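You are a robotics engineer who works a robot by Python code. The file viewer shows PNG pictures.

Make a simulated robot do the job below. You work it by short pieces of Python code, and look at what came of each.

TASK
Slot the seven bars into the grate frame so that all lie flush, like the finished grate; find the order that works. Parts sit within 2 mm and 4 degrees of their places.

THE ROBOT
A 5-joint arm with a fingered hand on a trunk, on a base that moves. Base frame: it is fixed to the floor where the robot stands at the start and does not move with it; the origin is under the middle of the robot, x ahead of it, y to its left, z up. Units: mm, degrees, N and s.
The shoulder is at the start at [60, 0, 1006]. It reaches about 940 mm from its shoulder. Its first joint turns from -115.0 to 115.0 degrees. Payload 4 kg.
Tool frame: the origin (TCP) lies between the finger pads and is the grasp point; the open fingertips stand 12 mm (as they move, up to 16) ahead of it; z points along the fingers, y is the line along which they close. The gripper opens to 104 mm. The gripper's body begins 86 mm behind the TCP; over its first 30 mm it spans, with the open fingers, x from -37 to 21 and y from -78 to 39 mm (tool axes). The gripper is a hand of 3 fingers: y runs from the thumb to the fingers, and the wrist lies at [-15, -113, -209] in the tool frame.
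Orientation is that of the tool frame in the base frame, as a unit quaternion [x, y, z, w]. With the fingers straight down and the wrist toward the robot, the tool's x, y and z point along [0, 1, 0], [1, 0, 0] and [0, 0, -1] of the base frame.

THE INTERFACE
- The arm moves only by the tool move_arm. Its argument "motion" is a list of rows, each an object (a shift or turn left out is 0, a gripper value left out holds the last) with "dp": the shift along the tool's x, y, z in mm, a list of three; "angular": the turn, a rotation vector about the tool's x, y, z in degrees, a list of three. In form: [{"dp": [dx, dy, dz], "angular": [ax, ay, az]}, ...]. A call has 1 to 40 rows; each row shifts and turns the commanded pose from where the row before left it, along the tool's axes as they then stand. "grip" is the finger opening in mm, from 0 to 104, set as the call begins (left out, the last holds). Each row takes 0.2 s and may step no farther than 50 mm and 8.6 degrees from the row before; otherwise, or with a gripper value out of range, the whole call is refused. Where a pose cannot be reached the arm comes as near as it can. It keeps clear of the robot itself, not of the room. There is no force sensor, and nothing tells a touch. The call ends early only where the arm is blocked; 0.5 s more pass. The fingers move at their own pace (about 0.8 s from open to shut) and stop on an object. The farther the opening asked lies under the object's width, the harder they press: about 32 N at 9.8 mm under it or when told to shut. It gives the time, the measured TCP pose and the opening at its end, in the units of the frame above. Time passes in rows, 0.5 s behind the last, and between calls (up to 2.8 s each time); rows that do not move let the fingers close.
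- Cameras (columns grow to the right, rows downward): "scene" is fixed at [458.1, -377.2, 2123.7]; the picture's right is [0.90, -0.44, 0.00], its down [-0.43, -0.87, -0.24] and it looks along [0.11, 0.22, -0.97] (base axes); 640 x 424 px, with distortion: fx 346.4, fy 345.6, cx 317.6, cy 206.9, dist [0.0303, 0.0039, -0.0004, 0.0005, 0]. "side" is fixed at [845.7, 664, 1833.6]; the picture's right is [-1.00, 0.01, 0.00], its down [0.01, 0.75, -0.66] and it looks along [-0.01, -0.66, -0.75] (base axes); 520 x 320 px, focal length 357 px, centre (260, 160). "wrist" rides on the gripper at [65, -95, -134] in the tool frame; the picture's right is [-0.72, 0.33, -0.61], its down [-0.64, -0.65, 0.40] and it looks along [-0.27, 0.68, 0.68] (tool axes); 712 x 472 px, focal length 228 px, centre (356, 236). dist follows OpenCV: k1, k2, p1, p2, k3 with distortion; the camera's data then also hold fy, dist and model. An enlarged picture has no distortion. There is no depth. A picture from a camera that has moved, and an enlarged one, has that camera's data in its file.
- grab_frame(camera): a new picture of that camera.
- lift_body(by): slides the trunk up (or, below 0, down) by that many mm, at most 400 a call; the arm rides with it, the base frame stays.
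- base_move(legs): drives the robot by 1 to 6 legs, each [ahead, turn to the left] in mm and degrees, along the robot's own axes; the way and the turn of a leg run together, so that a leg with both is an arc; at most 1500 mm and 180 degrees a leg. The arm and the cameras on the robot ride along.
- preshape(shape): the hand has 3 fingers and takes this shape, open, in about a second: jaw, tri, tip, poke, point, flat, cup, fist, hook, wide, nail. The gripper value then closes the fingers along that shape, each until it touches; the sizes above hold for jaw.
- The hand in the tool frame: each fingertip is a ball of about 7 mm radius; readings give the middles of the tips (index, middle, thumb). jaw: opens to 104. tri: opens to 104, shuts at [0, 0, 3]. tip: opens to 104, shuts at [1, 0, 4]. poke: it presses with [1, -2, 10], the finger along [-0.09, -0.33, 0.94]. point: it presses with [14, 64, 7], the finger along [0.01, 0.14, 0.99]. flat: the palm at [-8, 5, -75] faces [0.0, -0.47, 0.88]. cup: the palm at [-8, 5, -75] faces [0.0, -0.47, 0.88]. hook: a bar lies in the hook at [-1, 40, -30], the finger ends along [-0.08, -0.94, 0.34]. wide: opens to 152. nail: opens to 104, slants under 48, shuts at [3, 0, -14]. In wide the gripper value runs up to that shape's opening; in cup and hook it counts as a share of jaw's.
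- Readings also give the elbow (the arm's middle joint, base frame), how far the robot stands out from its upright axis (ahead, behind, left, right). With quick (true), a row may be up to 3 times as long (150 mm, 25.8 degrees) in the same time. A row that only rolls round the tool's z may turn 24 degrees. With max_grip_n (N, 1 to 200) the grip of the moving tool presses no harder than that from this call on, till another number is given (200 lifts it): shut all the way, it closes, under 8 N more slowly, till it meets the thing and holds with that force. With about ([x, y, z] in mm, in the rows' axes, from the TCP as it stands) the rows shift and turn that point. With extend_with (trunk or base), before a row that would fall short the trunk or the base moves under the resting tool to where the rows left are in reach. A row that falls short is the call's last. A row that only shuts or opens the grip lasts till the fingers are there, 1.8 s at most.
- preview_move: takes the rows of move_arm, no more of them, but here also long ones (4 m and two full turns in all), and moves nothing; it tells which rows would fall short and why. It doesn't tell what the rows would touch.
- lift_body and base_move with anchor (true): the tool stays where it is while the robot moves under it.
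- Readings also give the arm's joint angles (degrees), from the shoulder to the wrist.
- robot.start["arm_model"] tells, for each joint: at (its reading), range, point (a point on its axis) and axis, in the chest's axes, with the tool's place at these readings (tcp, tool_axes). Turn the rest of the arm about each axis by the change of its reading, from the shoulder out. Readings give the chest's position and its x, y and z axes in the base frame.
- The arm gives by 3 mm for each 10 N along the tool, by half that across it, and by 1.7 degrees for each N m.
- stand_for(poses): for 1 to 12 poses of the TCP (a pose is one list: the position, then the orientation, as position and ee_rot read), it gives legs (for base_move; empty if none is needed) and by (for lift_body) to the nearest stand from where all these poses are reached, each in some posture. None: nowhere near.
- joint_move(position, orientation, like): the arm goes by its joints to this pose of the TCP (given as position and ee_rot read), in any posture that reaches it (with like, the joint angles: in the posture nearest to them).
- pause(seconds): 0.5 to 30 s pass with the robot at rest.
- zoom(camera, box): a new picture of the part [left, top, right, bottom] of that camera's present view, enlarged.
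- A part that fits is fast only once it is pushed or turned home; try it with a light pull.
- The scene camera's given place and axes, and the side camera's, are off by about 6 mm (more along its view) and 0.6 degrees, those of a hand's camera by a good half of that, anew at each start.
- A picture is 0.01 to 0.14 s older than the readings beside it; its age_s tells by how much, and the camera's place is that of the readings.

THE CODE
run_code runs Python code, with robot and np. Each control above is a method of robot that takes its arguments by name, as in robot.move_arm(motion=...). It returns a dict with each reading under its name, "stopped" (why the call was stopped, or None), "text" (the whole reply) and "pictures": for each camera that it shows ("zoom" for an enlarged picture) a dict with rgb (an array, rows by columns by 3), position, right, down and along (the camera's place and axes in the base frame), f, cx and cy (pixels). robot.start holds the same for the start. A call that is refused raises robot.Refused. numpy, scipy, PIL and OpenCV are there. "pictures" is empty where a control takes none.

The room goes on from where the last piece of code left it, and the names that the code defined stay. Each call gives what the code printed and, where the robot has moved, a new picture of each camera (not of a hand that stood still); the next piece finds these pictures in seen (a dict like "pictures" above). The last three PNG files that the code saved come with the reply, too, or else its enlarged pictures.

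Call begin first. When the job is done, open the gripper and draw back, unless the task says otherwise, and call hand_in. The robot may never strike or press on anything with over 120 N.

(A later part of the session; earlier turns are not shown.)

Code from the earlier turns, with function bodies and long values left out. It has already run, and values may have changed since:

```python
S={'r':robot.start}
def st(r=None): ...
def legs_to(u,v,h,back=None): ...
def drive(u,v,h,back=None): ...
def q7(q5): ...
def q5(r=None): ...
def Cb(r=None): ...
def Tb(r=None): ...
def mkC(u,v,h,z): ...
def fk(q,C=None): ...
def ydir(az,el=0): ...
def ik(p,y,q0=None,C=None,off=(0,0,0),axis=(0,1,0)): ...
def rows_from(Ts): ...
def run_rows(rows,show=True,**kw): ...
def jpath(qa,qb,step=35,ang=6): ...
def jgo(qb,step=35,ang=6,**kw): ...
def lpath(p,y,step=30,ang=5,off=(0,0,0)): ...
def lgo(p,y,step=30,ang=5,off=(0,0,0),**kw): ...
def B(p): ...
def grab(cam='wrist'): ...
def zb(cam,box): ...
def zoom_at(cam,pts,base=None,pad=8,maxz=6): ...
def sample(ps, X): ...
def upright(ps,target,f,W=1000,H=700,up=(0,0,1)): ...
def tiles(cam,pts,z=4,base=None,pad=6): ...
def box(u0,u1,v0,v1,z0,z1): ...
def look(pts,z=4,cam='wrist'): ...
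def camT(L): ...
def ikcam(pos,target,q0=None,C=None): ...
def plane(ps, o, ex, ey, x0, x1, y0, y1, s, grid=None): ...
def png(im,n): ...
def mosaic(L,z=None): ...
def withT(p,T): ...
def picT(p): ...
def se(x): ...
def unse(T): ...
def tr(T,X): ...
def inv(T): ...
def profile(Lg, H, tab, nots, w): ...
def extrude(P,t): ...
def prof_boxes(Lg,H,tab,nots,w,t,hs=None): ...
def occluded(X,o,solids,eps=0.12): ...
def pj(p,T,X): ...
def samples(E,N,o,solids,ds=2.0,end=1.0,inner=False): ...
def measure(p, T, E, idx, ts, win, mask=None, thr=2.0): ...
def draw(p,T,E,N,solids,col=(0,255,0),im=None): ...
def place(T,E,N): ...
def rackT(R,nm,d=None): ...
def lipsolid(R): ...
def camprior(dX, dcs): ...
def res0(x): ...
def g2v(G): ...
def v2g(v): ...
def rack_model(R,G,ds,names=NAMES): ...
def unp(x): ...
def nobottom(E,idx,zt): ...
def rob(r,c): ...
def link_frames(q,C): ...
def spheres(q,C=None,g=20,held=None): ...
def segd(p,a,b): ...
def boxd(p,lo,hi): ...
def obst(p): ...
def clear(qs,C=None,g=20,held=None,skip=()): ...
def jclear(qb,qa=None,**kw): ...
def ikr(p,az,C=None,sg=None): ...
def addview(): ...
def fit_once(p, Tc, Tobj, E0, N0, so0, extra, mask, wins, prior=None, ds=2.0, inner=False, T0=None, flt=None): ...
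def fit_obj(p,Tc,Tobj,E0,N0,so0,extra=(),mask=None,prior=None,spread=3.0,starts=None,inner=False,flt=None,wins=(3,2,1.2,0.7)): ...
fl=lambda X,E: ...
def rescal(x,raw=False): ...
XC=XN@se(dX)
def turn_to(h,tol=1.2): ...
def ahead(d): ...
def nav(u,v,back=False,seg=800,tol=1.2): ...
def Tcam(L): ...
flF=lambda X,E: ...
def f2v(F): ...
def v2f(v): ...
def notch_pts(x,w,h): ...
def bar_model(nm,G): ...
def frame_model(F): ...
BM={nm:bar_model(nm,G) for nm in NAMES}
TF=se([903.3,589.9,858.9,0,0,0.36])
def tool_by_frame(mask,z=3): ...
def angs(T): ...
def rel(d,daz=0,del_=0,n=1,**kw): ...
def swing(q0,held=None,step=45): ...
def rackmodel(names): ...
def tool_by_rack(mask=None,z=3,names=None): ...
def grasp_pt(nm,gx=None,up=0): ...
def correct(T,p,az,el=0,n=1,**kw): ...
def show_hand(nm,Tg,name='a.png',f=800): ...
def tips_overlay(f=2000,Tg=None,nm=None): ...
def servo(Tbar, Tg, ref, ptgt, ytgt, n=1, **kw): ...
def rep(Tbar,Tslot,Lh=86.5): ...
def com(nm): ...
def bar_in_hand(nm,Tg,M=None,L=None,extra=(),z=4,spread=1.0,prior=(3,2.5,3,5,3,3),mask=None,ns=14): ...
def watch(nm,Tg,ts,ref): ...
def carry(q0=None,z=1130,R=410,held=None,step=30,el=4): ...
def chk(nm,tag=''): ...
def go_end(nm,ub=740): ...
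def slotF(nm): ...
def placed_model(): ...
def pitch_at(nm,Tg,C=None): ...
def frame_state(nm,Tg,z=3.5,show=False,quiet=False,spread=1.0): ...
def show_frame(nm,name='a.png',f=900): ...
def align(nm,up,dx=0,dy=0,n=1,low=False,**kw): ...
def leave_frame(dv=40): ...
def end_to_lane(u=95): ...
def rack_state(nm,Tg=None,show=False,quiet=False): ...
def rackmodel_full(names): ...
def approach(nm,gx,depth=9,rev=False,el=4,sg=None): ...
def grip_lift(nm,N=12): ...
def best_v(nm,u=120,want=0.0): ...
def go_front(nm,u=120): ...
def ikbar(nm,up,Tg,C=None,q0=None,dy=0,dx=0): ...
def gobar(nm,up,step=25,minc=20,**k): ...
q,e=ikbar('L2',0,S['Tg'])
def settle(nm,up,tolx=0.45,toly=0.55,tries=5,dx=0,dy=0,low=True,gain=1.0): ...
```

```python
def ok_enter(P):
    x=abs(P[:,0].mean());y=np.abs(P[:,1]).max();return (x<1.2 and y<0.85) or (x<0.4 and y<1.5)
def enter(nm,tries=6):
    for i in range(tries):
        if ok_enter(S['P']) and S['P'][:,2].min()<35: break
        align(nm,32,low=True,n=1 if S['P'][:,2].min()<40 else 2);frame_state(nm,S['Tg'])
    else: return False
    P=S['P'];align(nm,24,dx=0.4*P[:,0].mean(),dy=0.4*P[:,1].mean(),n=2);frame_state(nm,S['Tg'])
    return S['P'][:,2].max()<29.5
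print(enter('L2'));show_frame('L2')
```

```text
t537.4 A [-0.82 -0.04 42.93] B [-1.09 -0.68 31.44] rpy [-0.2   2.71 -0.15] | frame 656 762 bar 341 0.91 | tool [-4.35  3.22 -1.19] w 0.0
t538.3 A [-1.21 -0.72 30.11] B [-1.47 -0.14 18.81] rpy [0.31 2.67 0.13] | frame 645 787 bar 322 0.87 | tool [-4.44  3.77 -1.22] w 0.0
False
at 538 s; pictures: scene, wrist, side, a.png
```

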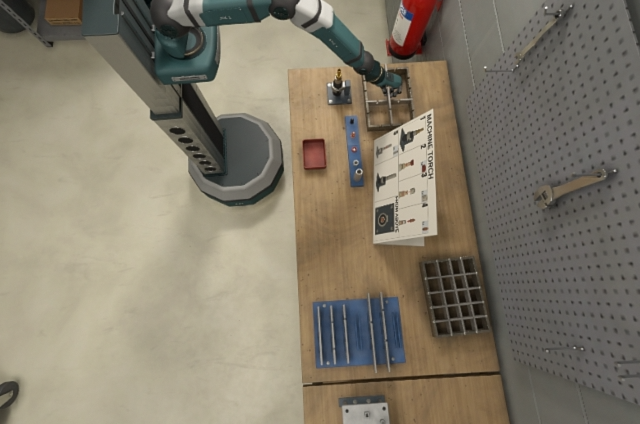

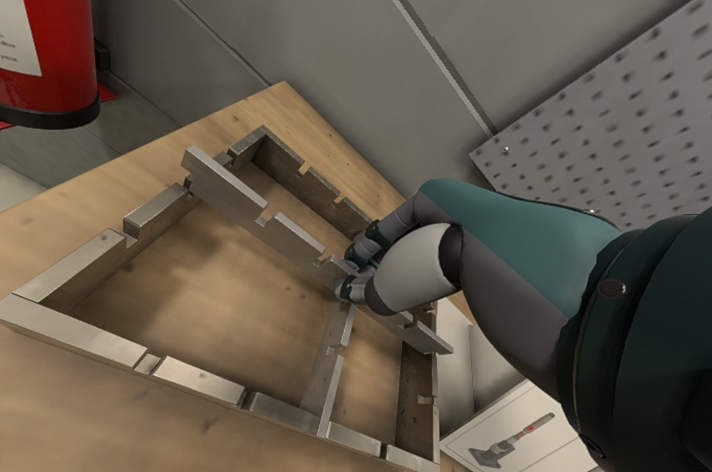

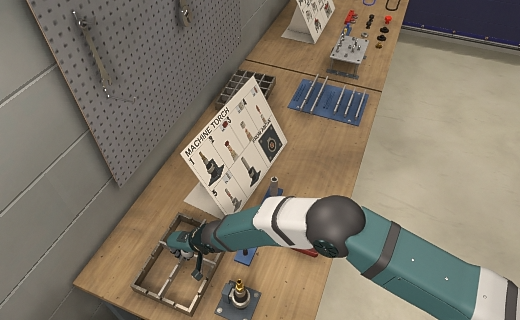

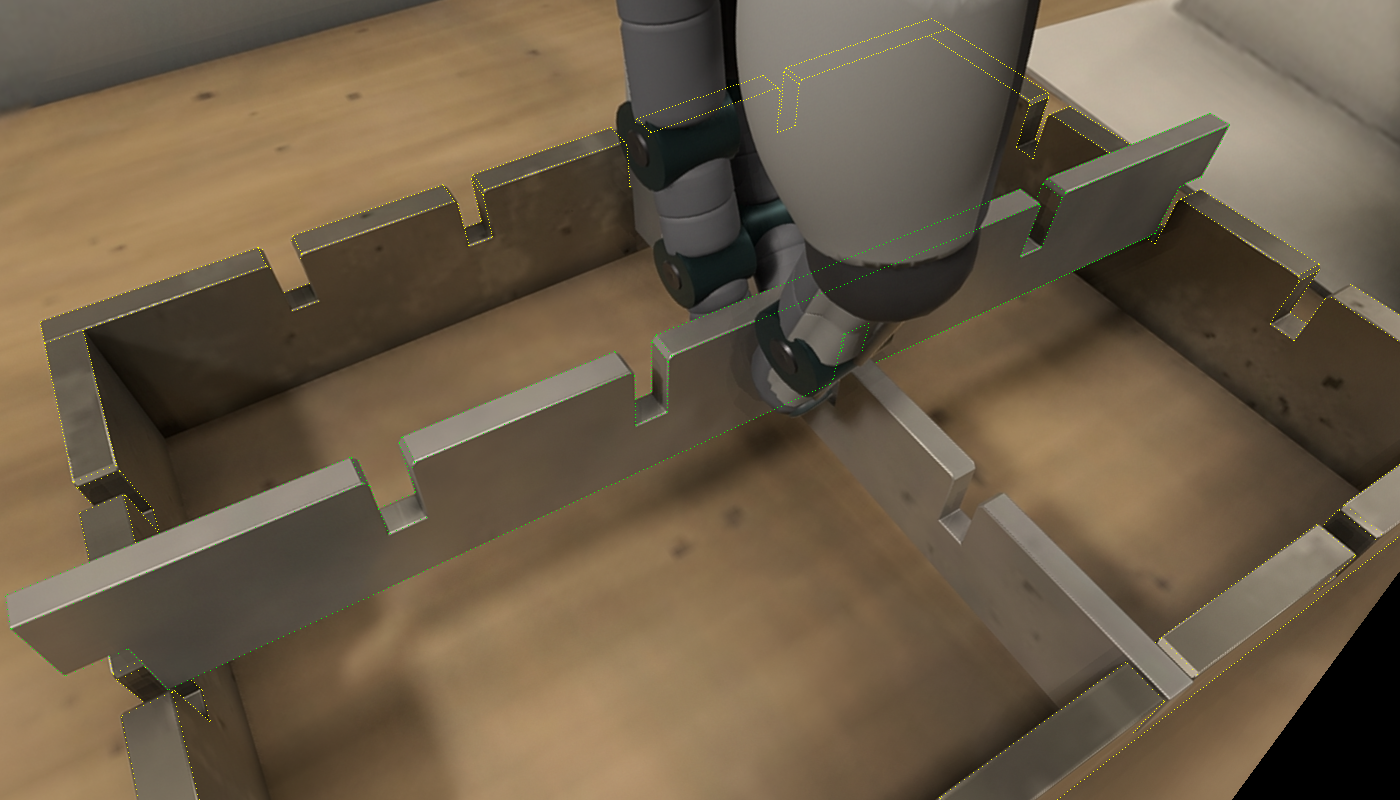

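```python
align('L2',22.5,dx=-0.1);frame_state('L2',S['Tg'])
align('L2',17.5,dx=-0.1);frame_state('L2',S['Tg']);show_frame('L2')
```

```text
t539.0 A [ 0.13  0.81 28.4 ] B [-0.2  -0.84 15.92] rpy [ 0.13  2.95 -0.39] | frame 648 781 bar 320 0.86 | tool [-4.47  3.77 -1.31] w 0.0
t539.6 A [ 0.33  0.8  19.02] B [ 0.31 -0.99 15.89] rpy [-0.51  0.74 -0.42] | frame 654 781 bar 314 0.85 | tool [-3.85  3.22 -1.76] w 0.0
at 540 s; pictures: scene, wrist, side, a.png
```

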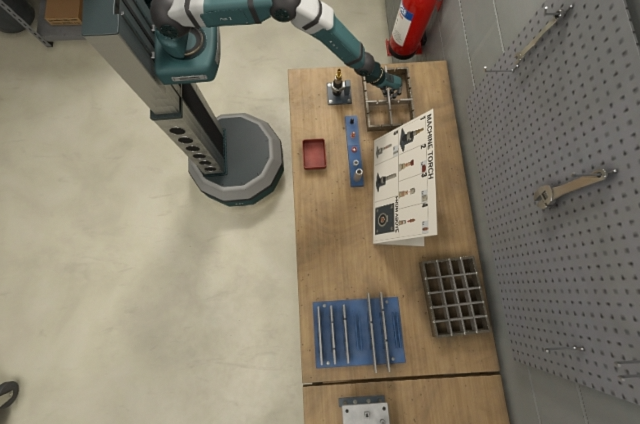

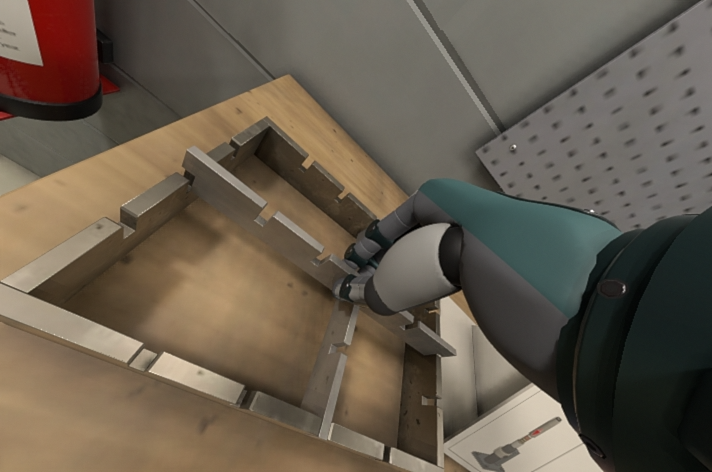

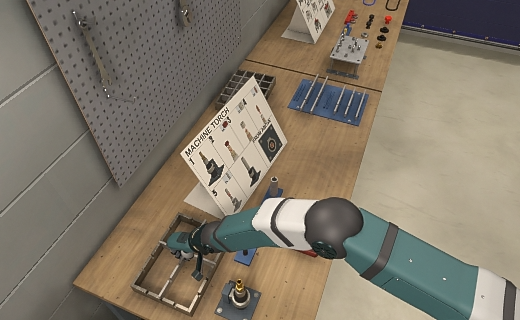

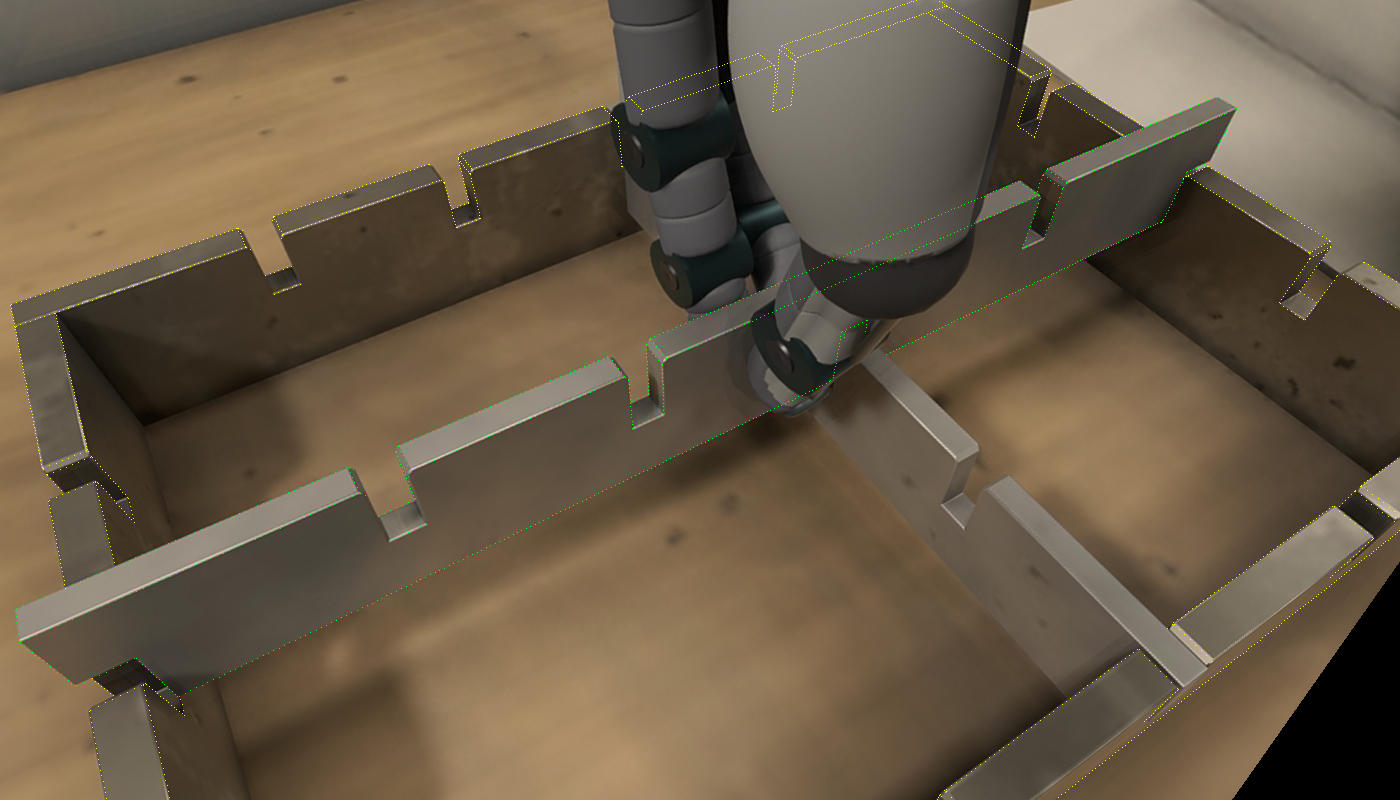

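```python
align('L2',19.5,dx=0);frame_state('L2',S['Tg']);show_frame('L2')
```

```text
t540.1 A [ 0.23  0.72 21.7 ] B [ 0.16 -0.86 15.89] rpy [ 0.1   1.37 -0.38] | frame 645 782 bar 303 0.83 | tool [-3.86  3.77 -1.78] w 0.0
at 540 s; pictures: scene, wrist, side, a.png
```

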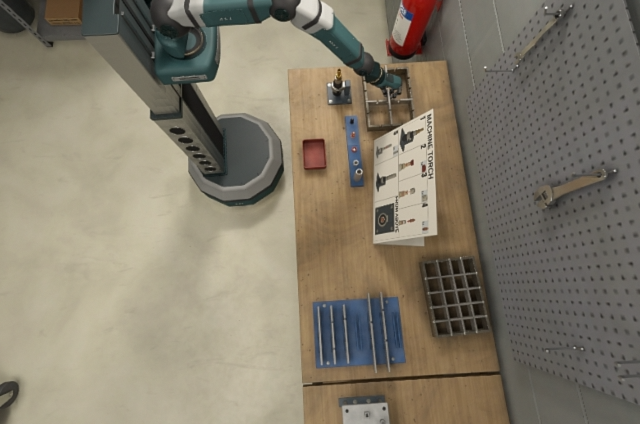

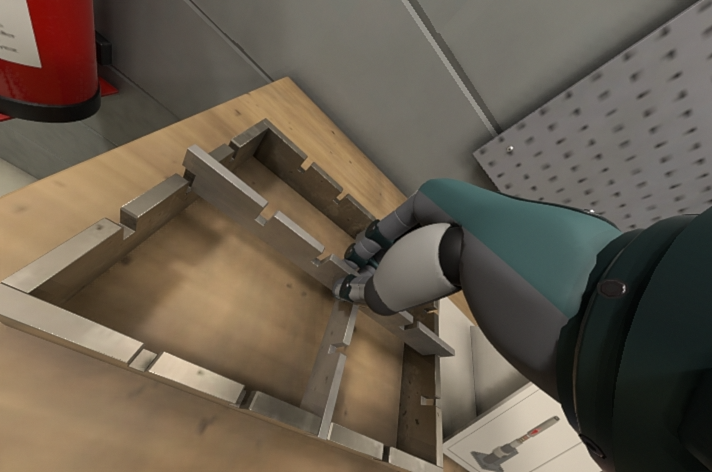

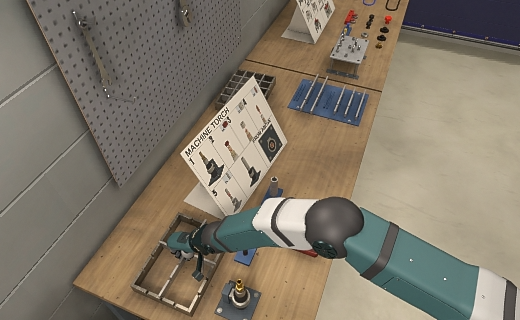

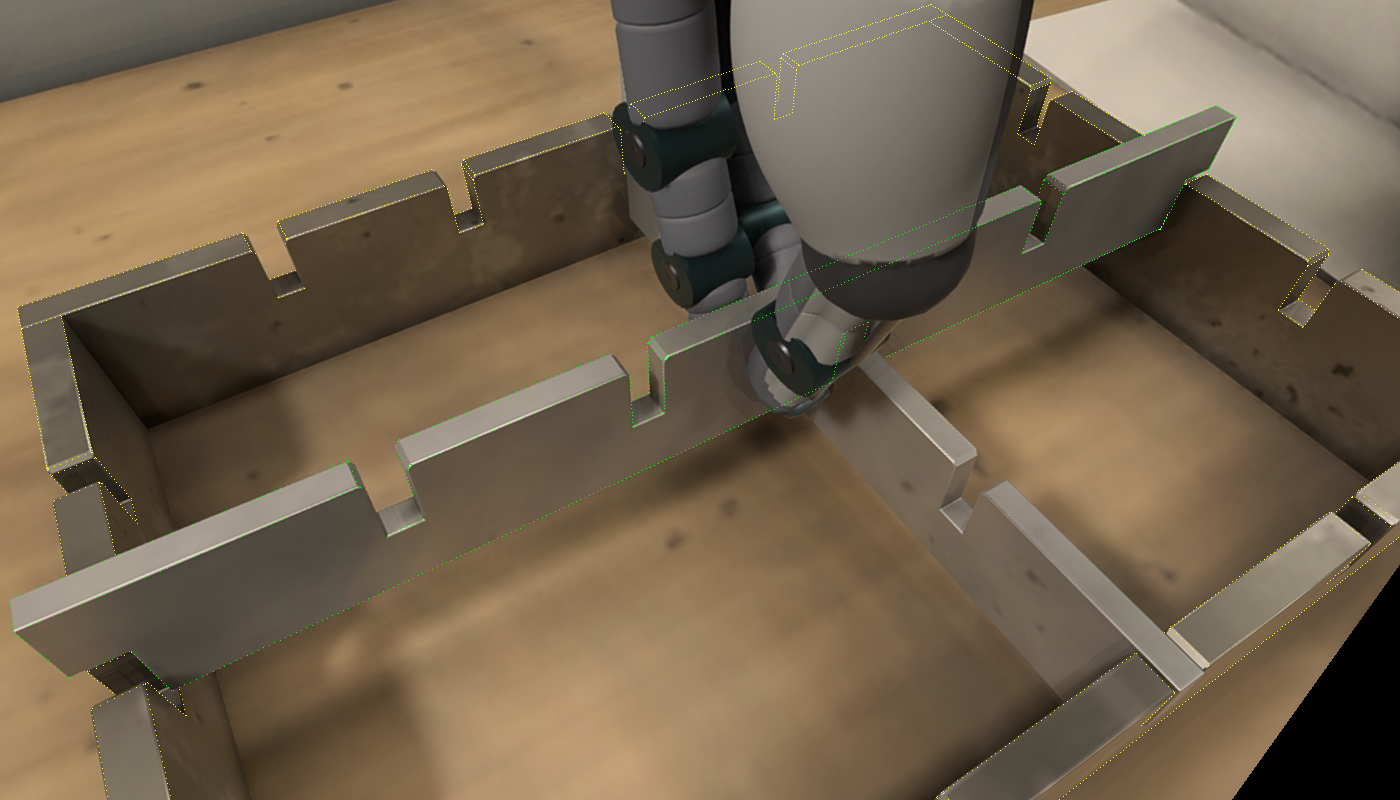

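```python
rel([0,0,0],0.6);frame_state('L2',S['Tg']);show_frame('L2')
```

```text
t540.7 A [ 0.23  0.83 20.88] B [ 0.18 -0.94 15.93] rpy [-0.11  1.17 -0.42] | frame 632 774 bar 304 0.83 | tool [-3.01  3.67 -2.46] w 0.0
at 541 s; pictures: scene, wrist, side, a.png
```

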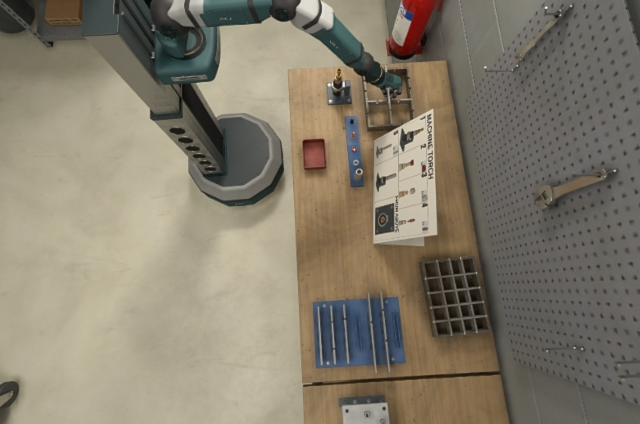

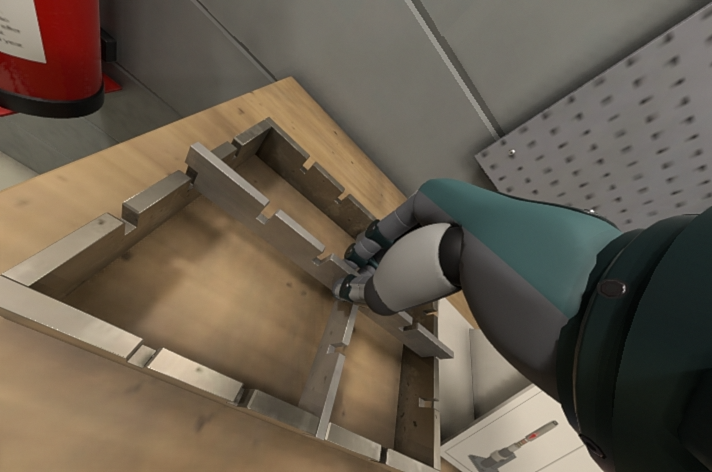

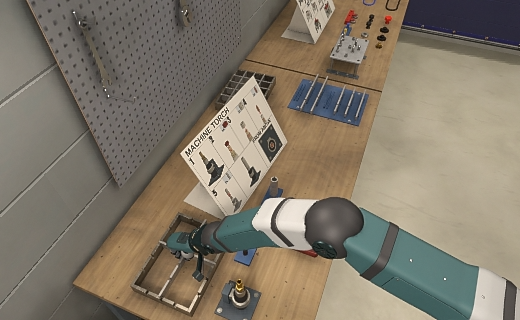

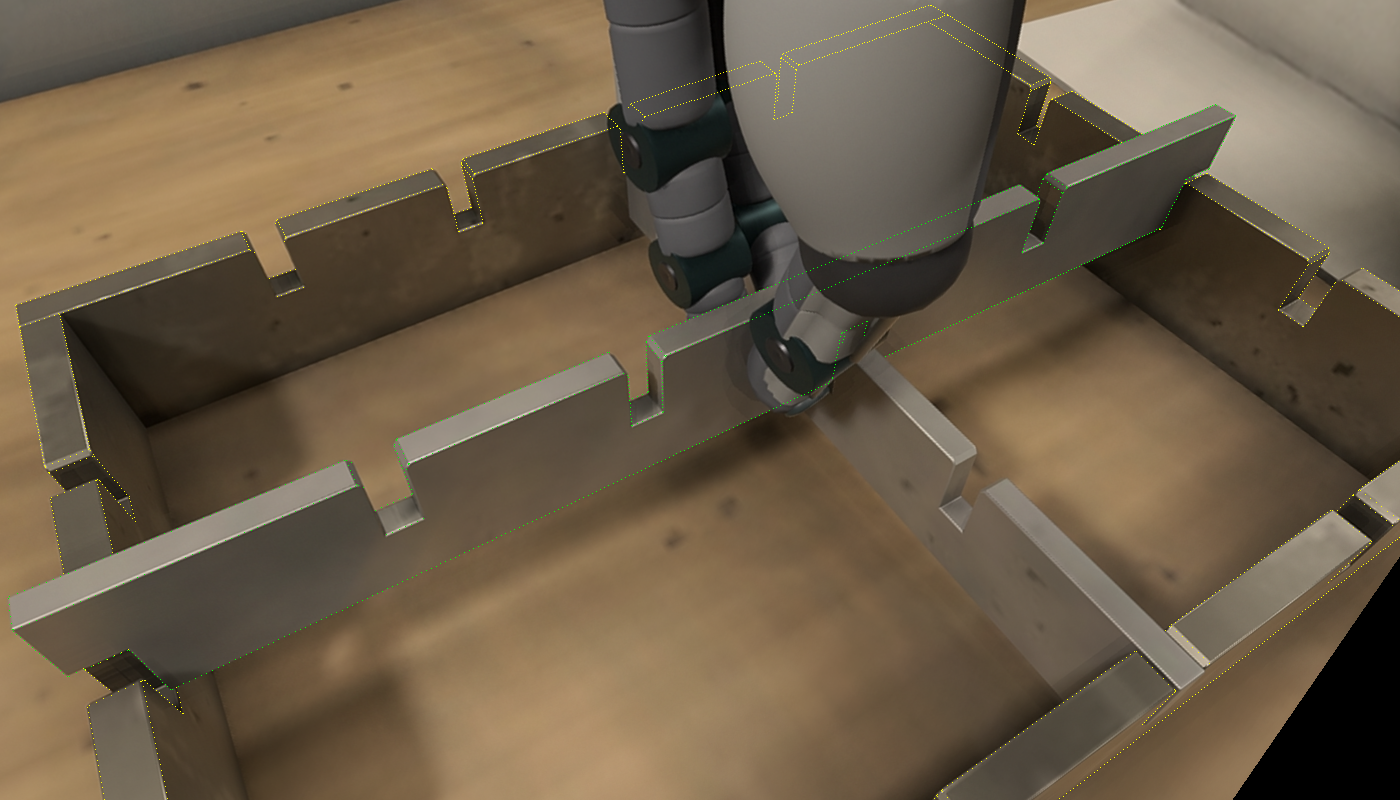

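```python
def ends_zoom(nm,name='a.png',f=4500):
    Tt,Tg=S['Tt'],S['Tg'];Lh=86.5 if nm[0]=='S' else 121.5;ims=[];raw=[]
    E,N,so=placed_model();E,N=place(TF,E,N);so=[(TF@a,b) for a,b in so]+[(Tt@Tg,BM[nm][2])];Eb,Nb=place(Tt@Tg,*BM[nm][:2])
    for s in(-1,1):
        c=tr(TF@slotF(nm),[[s*Lh,0,-3]])[0];L=look(c+box(-3,3,-3,3,-3,3),6);M=mosaic(L)
        d=np.linalg.norm((Tt@XC)[:3,3]-c);u=upright([withT(M,Tt@XC)],c,d*14,700,620);u['rgb']=np.clip(255*(u['rgb']/255.)**0.65,0,255).astype(np.uint8)
        raw.append(u['rgb']);im=draw(u,picT(u),E,N,so,(255,255,0));ims.append(draw(u,picT(u),Eb,Nb,so,(0,255,0),im))
    png(np.vstack([np.hstack(raw),np.hstack(ims)]),name)
ends_zoom('L2')
```

```text
at 541 s; pictures: a.png
```

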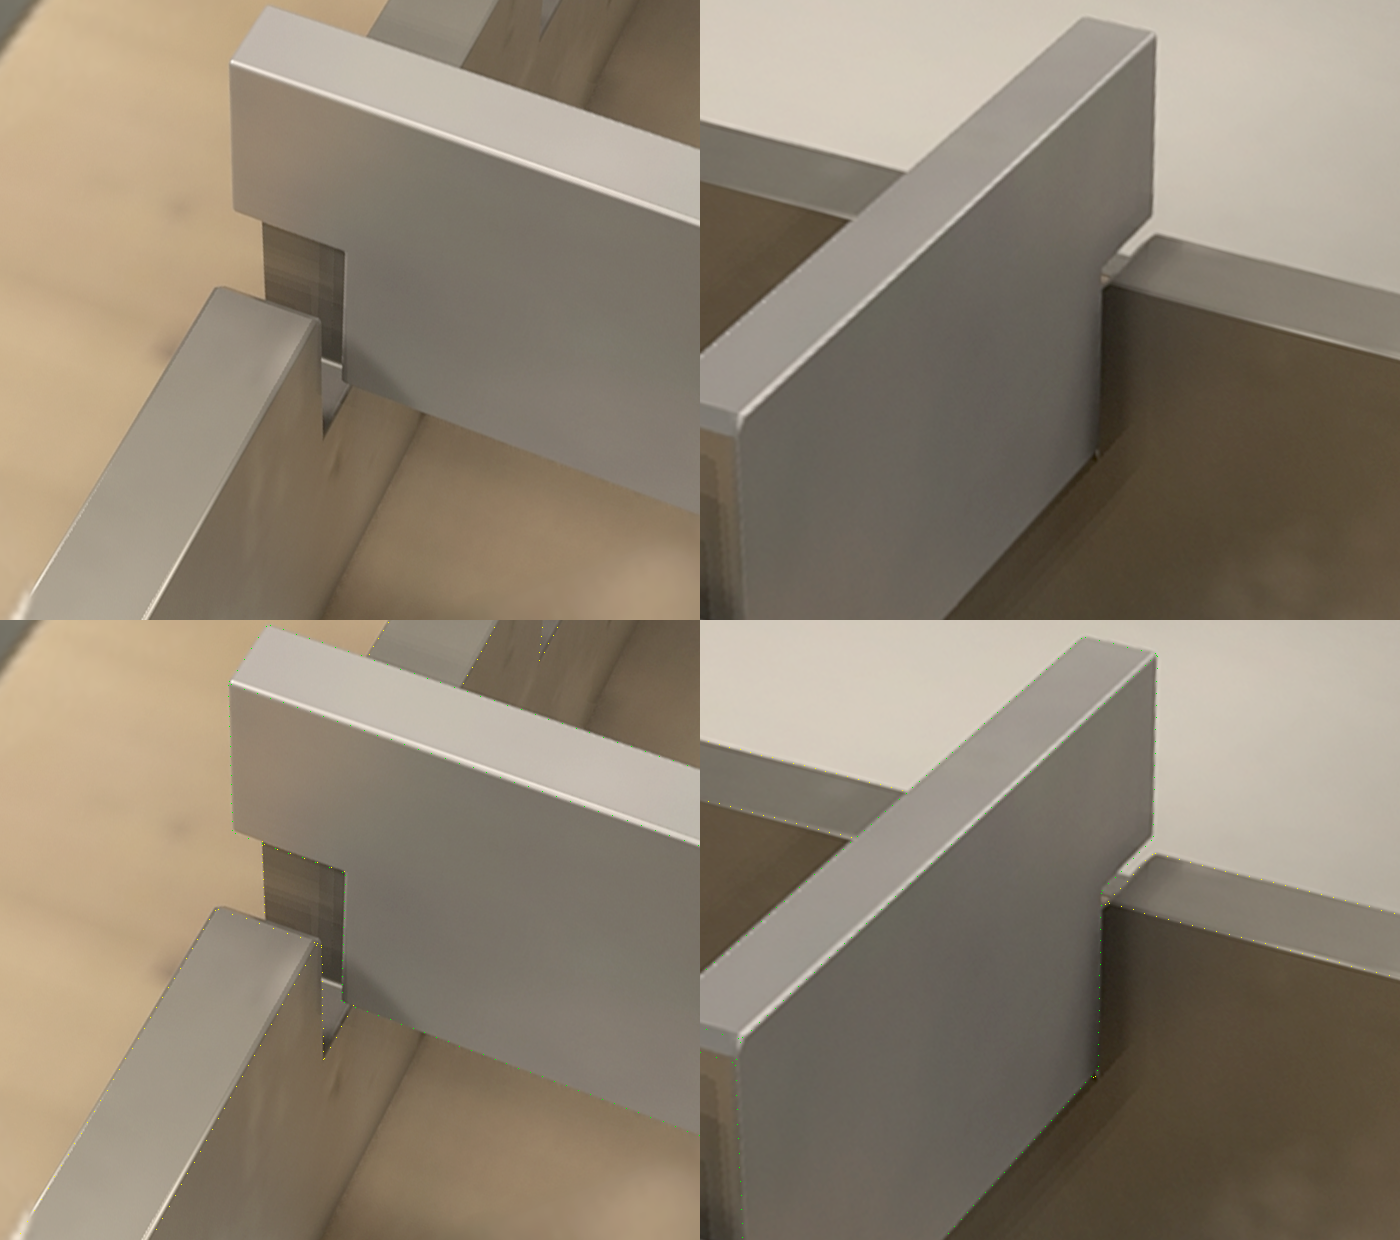

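```python
rel([0,0.8,0],-0.9);frame_state('L2',S['Tg'])
rel([0,0,-3]);frame_state('L2',S['Tg']);ends_zoom('L2')
```

```text
t541.3 A [-0.18  0.24 24.05] B [-0.43 -0.18 13.12] rpy [ 0.32  2.58 -0.11] | frame 636 778 bar 309 0.83 | tool [-3.9   3.94 -1.74] w 0.0
t541.9 A [-0.53  0.47 20.45] B [-0.81 -0.27  8.66] rpy [ 0.18  2.78 -0.18] | frame 647 788 bar 303 0.82 | tool [-3.9   3.88 -1.74] w 0.0
at 542 s; pictures: scene, wrist, side, a.png
```

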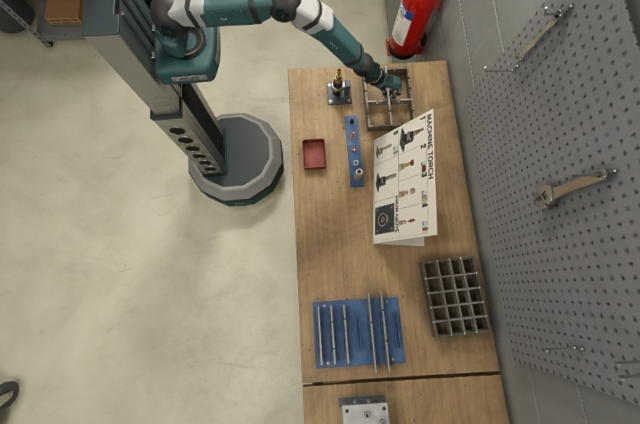

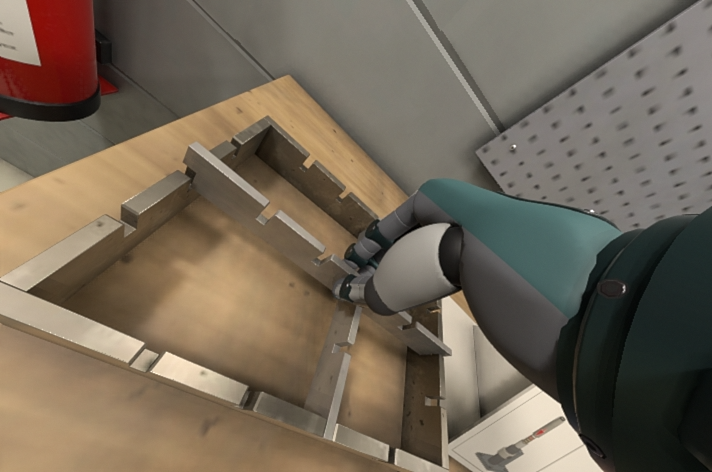

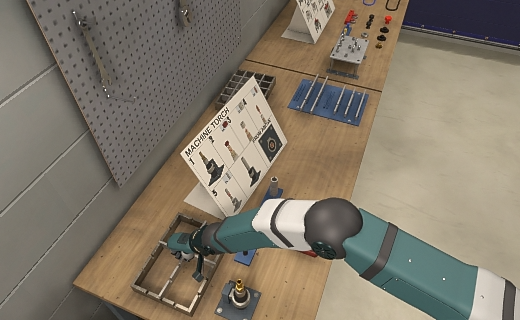

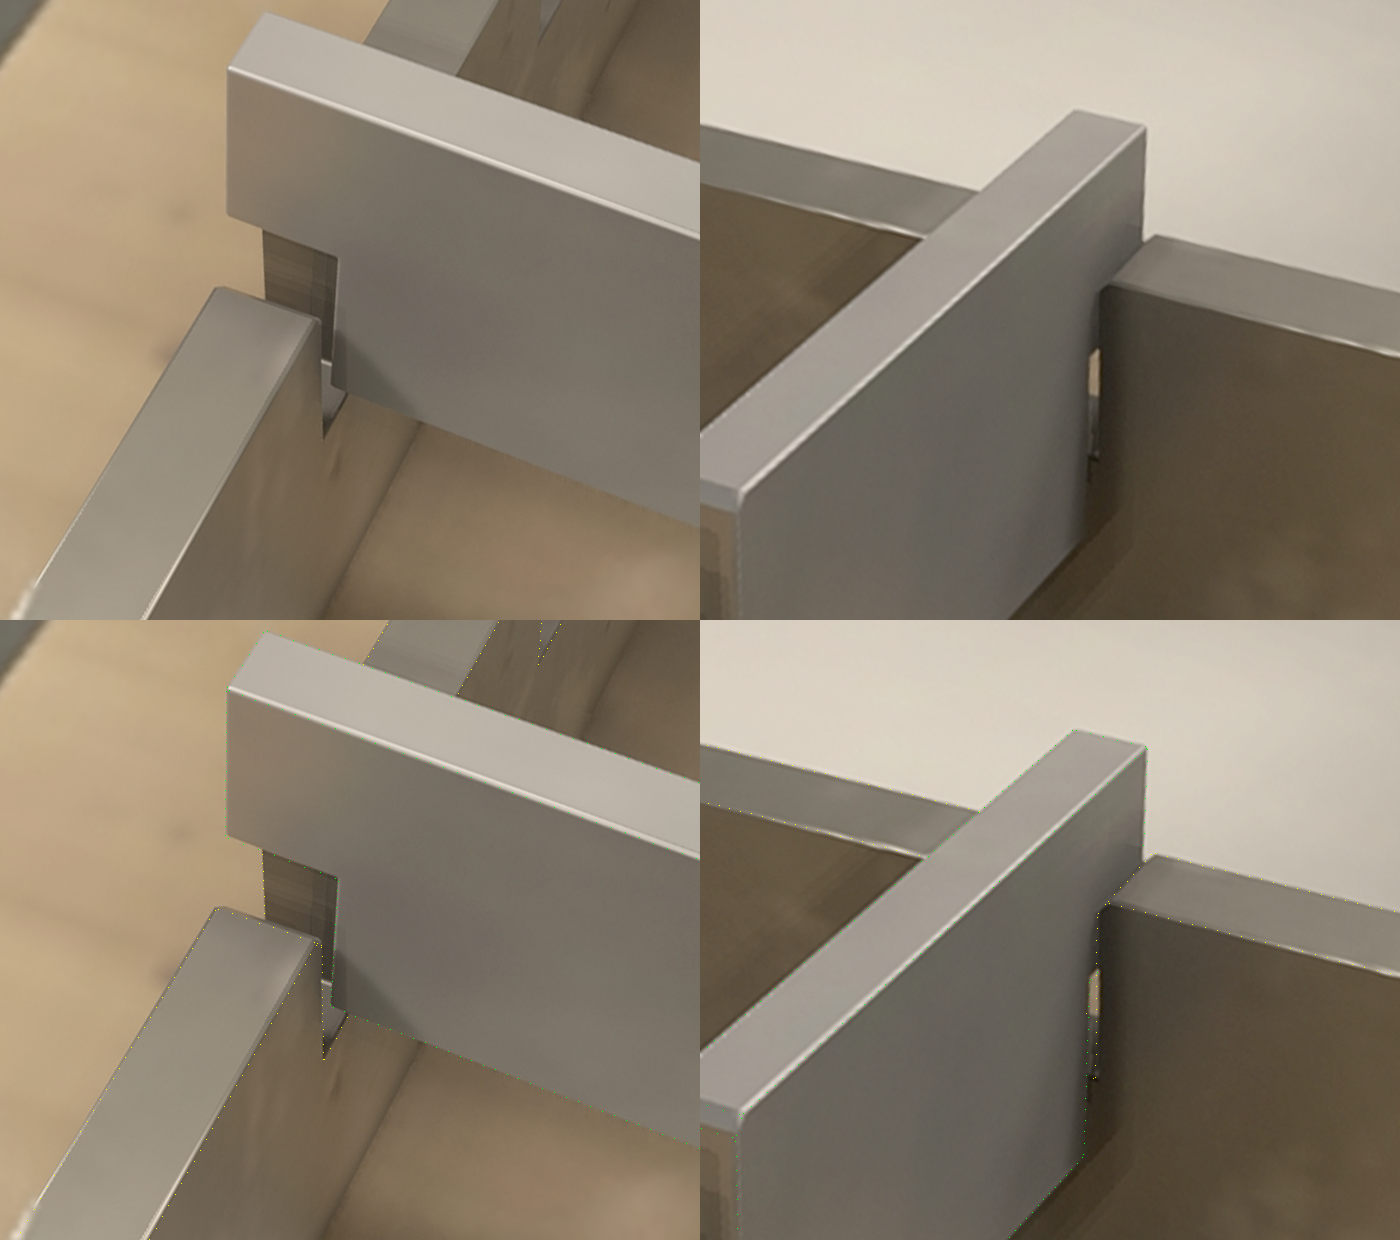

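```python
rel([0,-0.4,-5],n=2);frame_state('L2',S['Tg']);ends_zoom('L2')
```

```text
t542.6 A [ 0.14  1.63 15.97] B [-0.13 -0.27  4.55] rpy [ 0.11  2.7  -0.45] | frame 646 775 bar 303 0.83 | tool [-3.91  3.93 -1.78] w 0.0
at 543 s; pictures: scene, wrist, side, a.png
```

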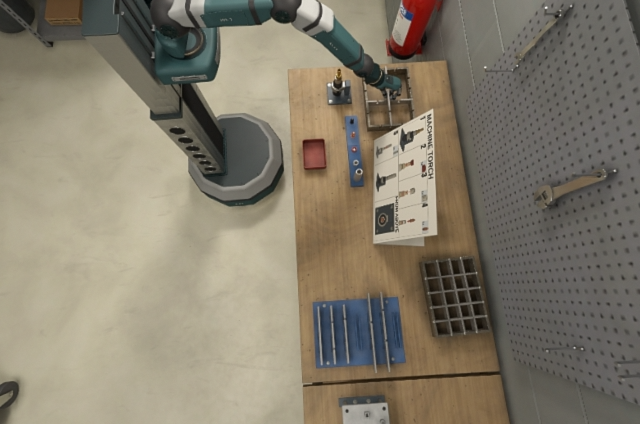

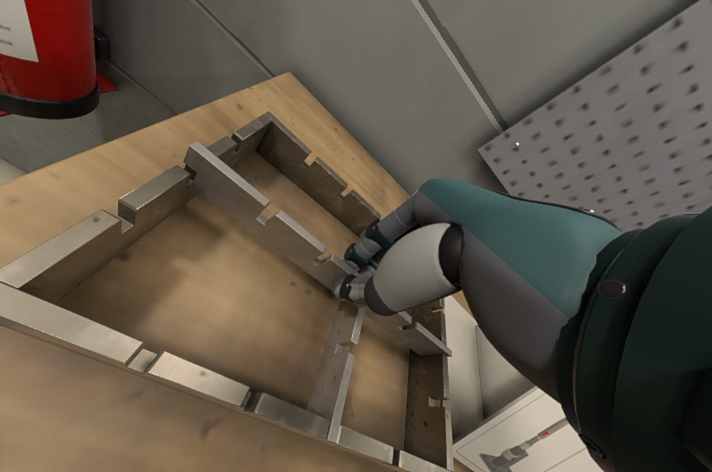

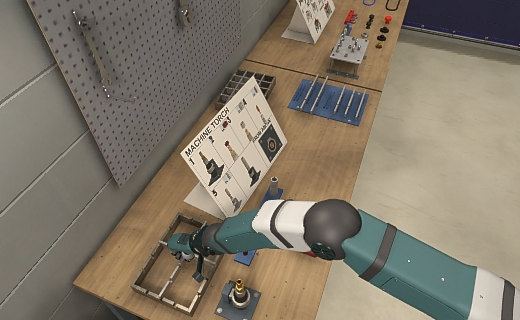

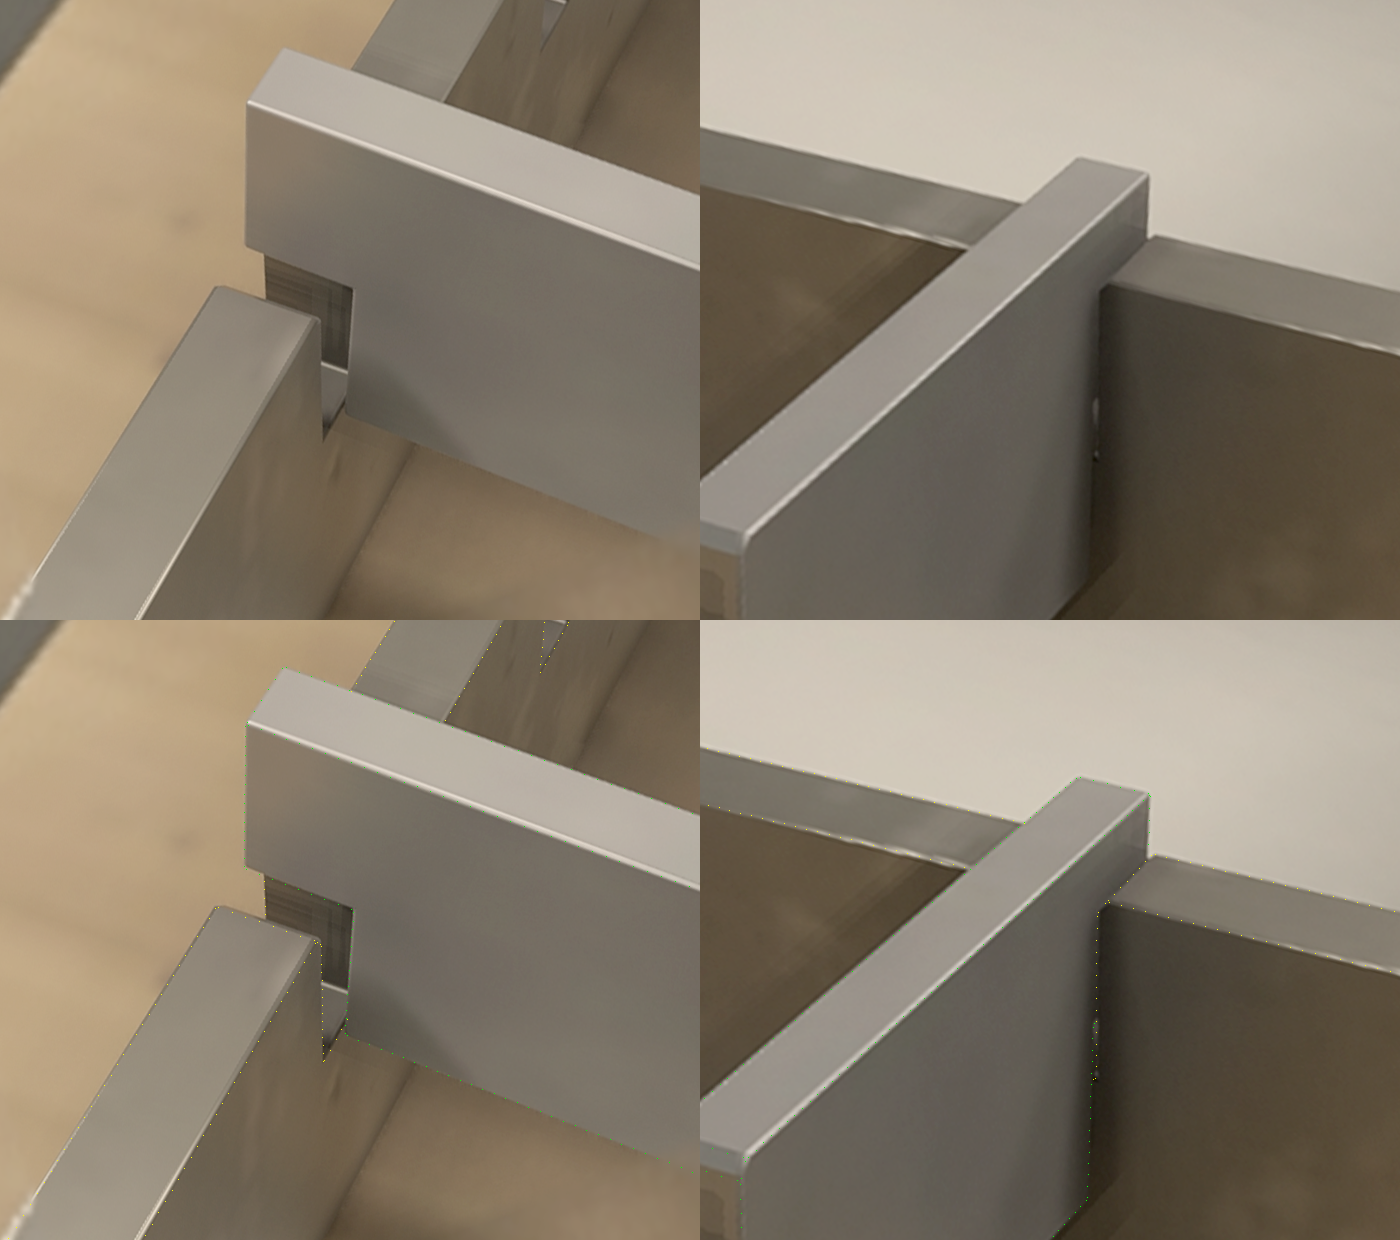

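```python
rel([-0.9,0,0.3]);frame_state('L2',S['Tg'])
if abs(S['P'][0,1])<0.9:
    rel([0,0,-3]);frame_state('L2',S['Tg'])
show_frame('L2')
```

```text
t543.2 A [-0.02 -0.71 16.22] B [-0.3   0.27  4.6 ] rpy [0.22 2.74 0.23] | frame 638 784 bar 295 0.81 | tool [-3.93  3.96 -1.78] w 0.0
t543.7 A [-0.16 -1.86 14.86] B [-0.57  0.2   0.95] rpy [0.14 3.28 0.48] | frame 644 785 bar 299 0.83 | tool [-3.93  4.   -1.78] w 0.0
at 544 s; pictures: scene, wrist, side, a.png
```

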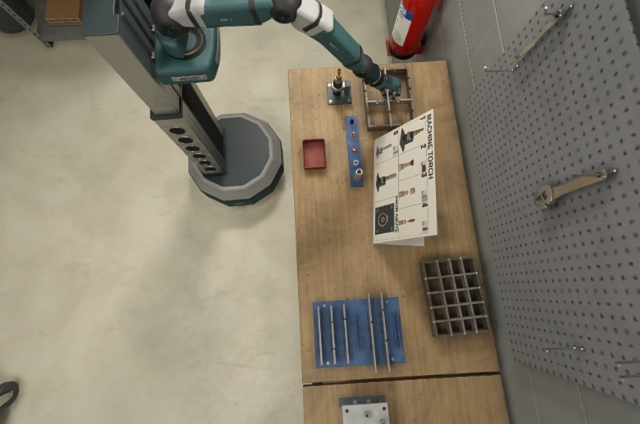

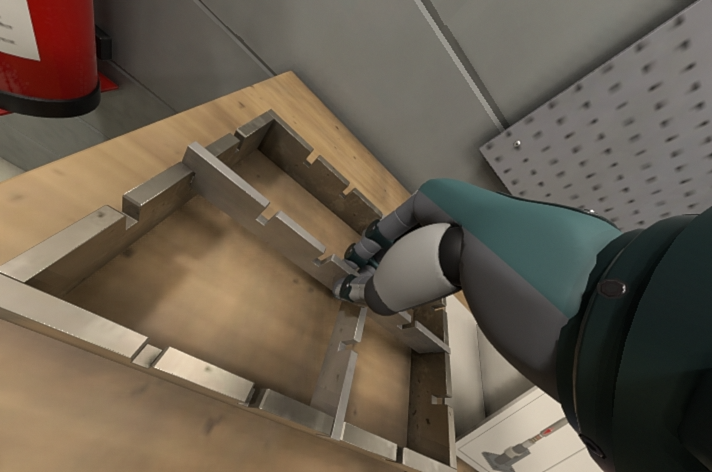

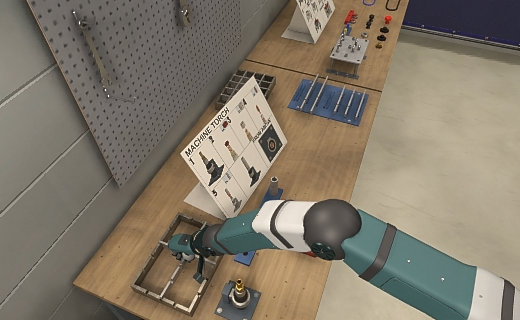

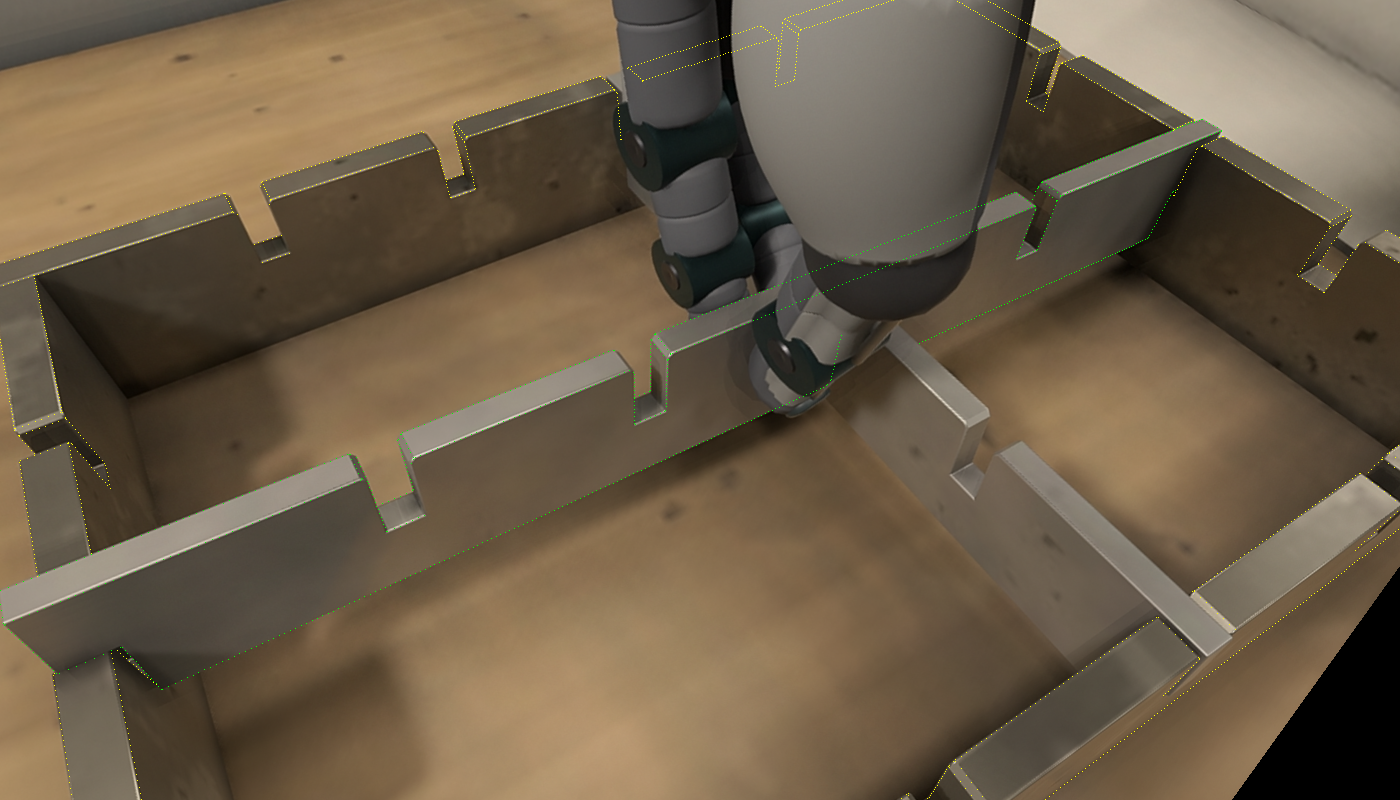

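```python
for i in range(4):
    y=S['P'][0,1]
    if S['P'][0,2]<13.8: break
    rel([-np.sign(y)*min(0.7,abs(y)*0.5+0.1),0,-0.4]);frame_state('L2',S['Tg'])
show_frame('L2')
```

```text
t544.0 A [-0.16 -1.87 14.87] B [-0.57  0.2   0.86] rpy [0.13 3.31 0.48] | frame 646 786 bar 304 0.84 | tool [-3.93  3.98 -1.78] w 0.0
t544.4 A [-0.25  0.44 13.49] B [-0.57 -0.26  1.14] rpy [ 0.12  2.91 -0.17] | frame 649 787 bar 306 0.84 | tool [-3.91  3.94 -1.76] w 0.0
at 544 s; pictures: scene, wrist, side, a.png
```

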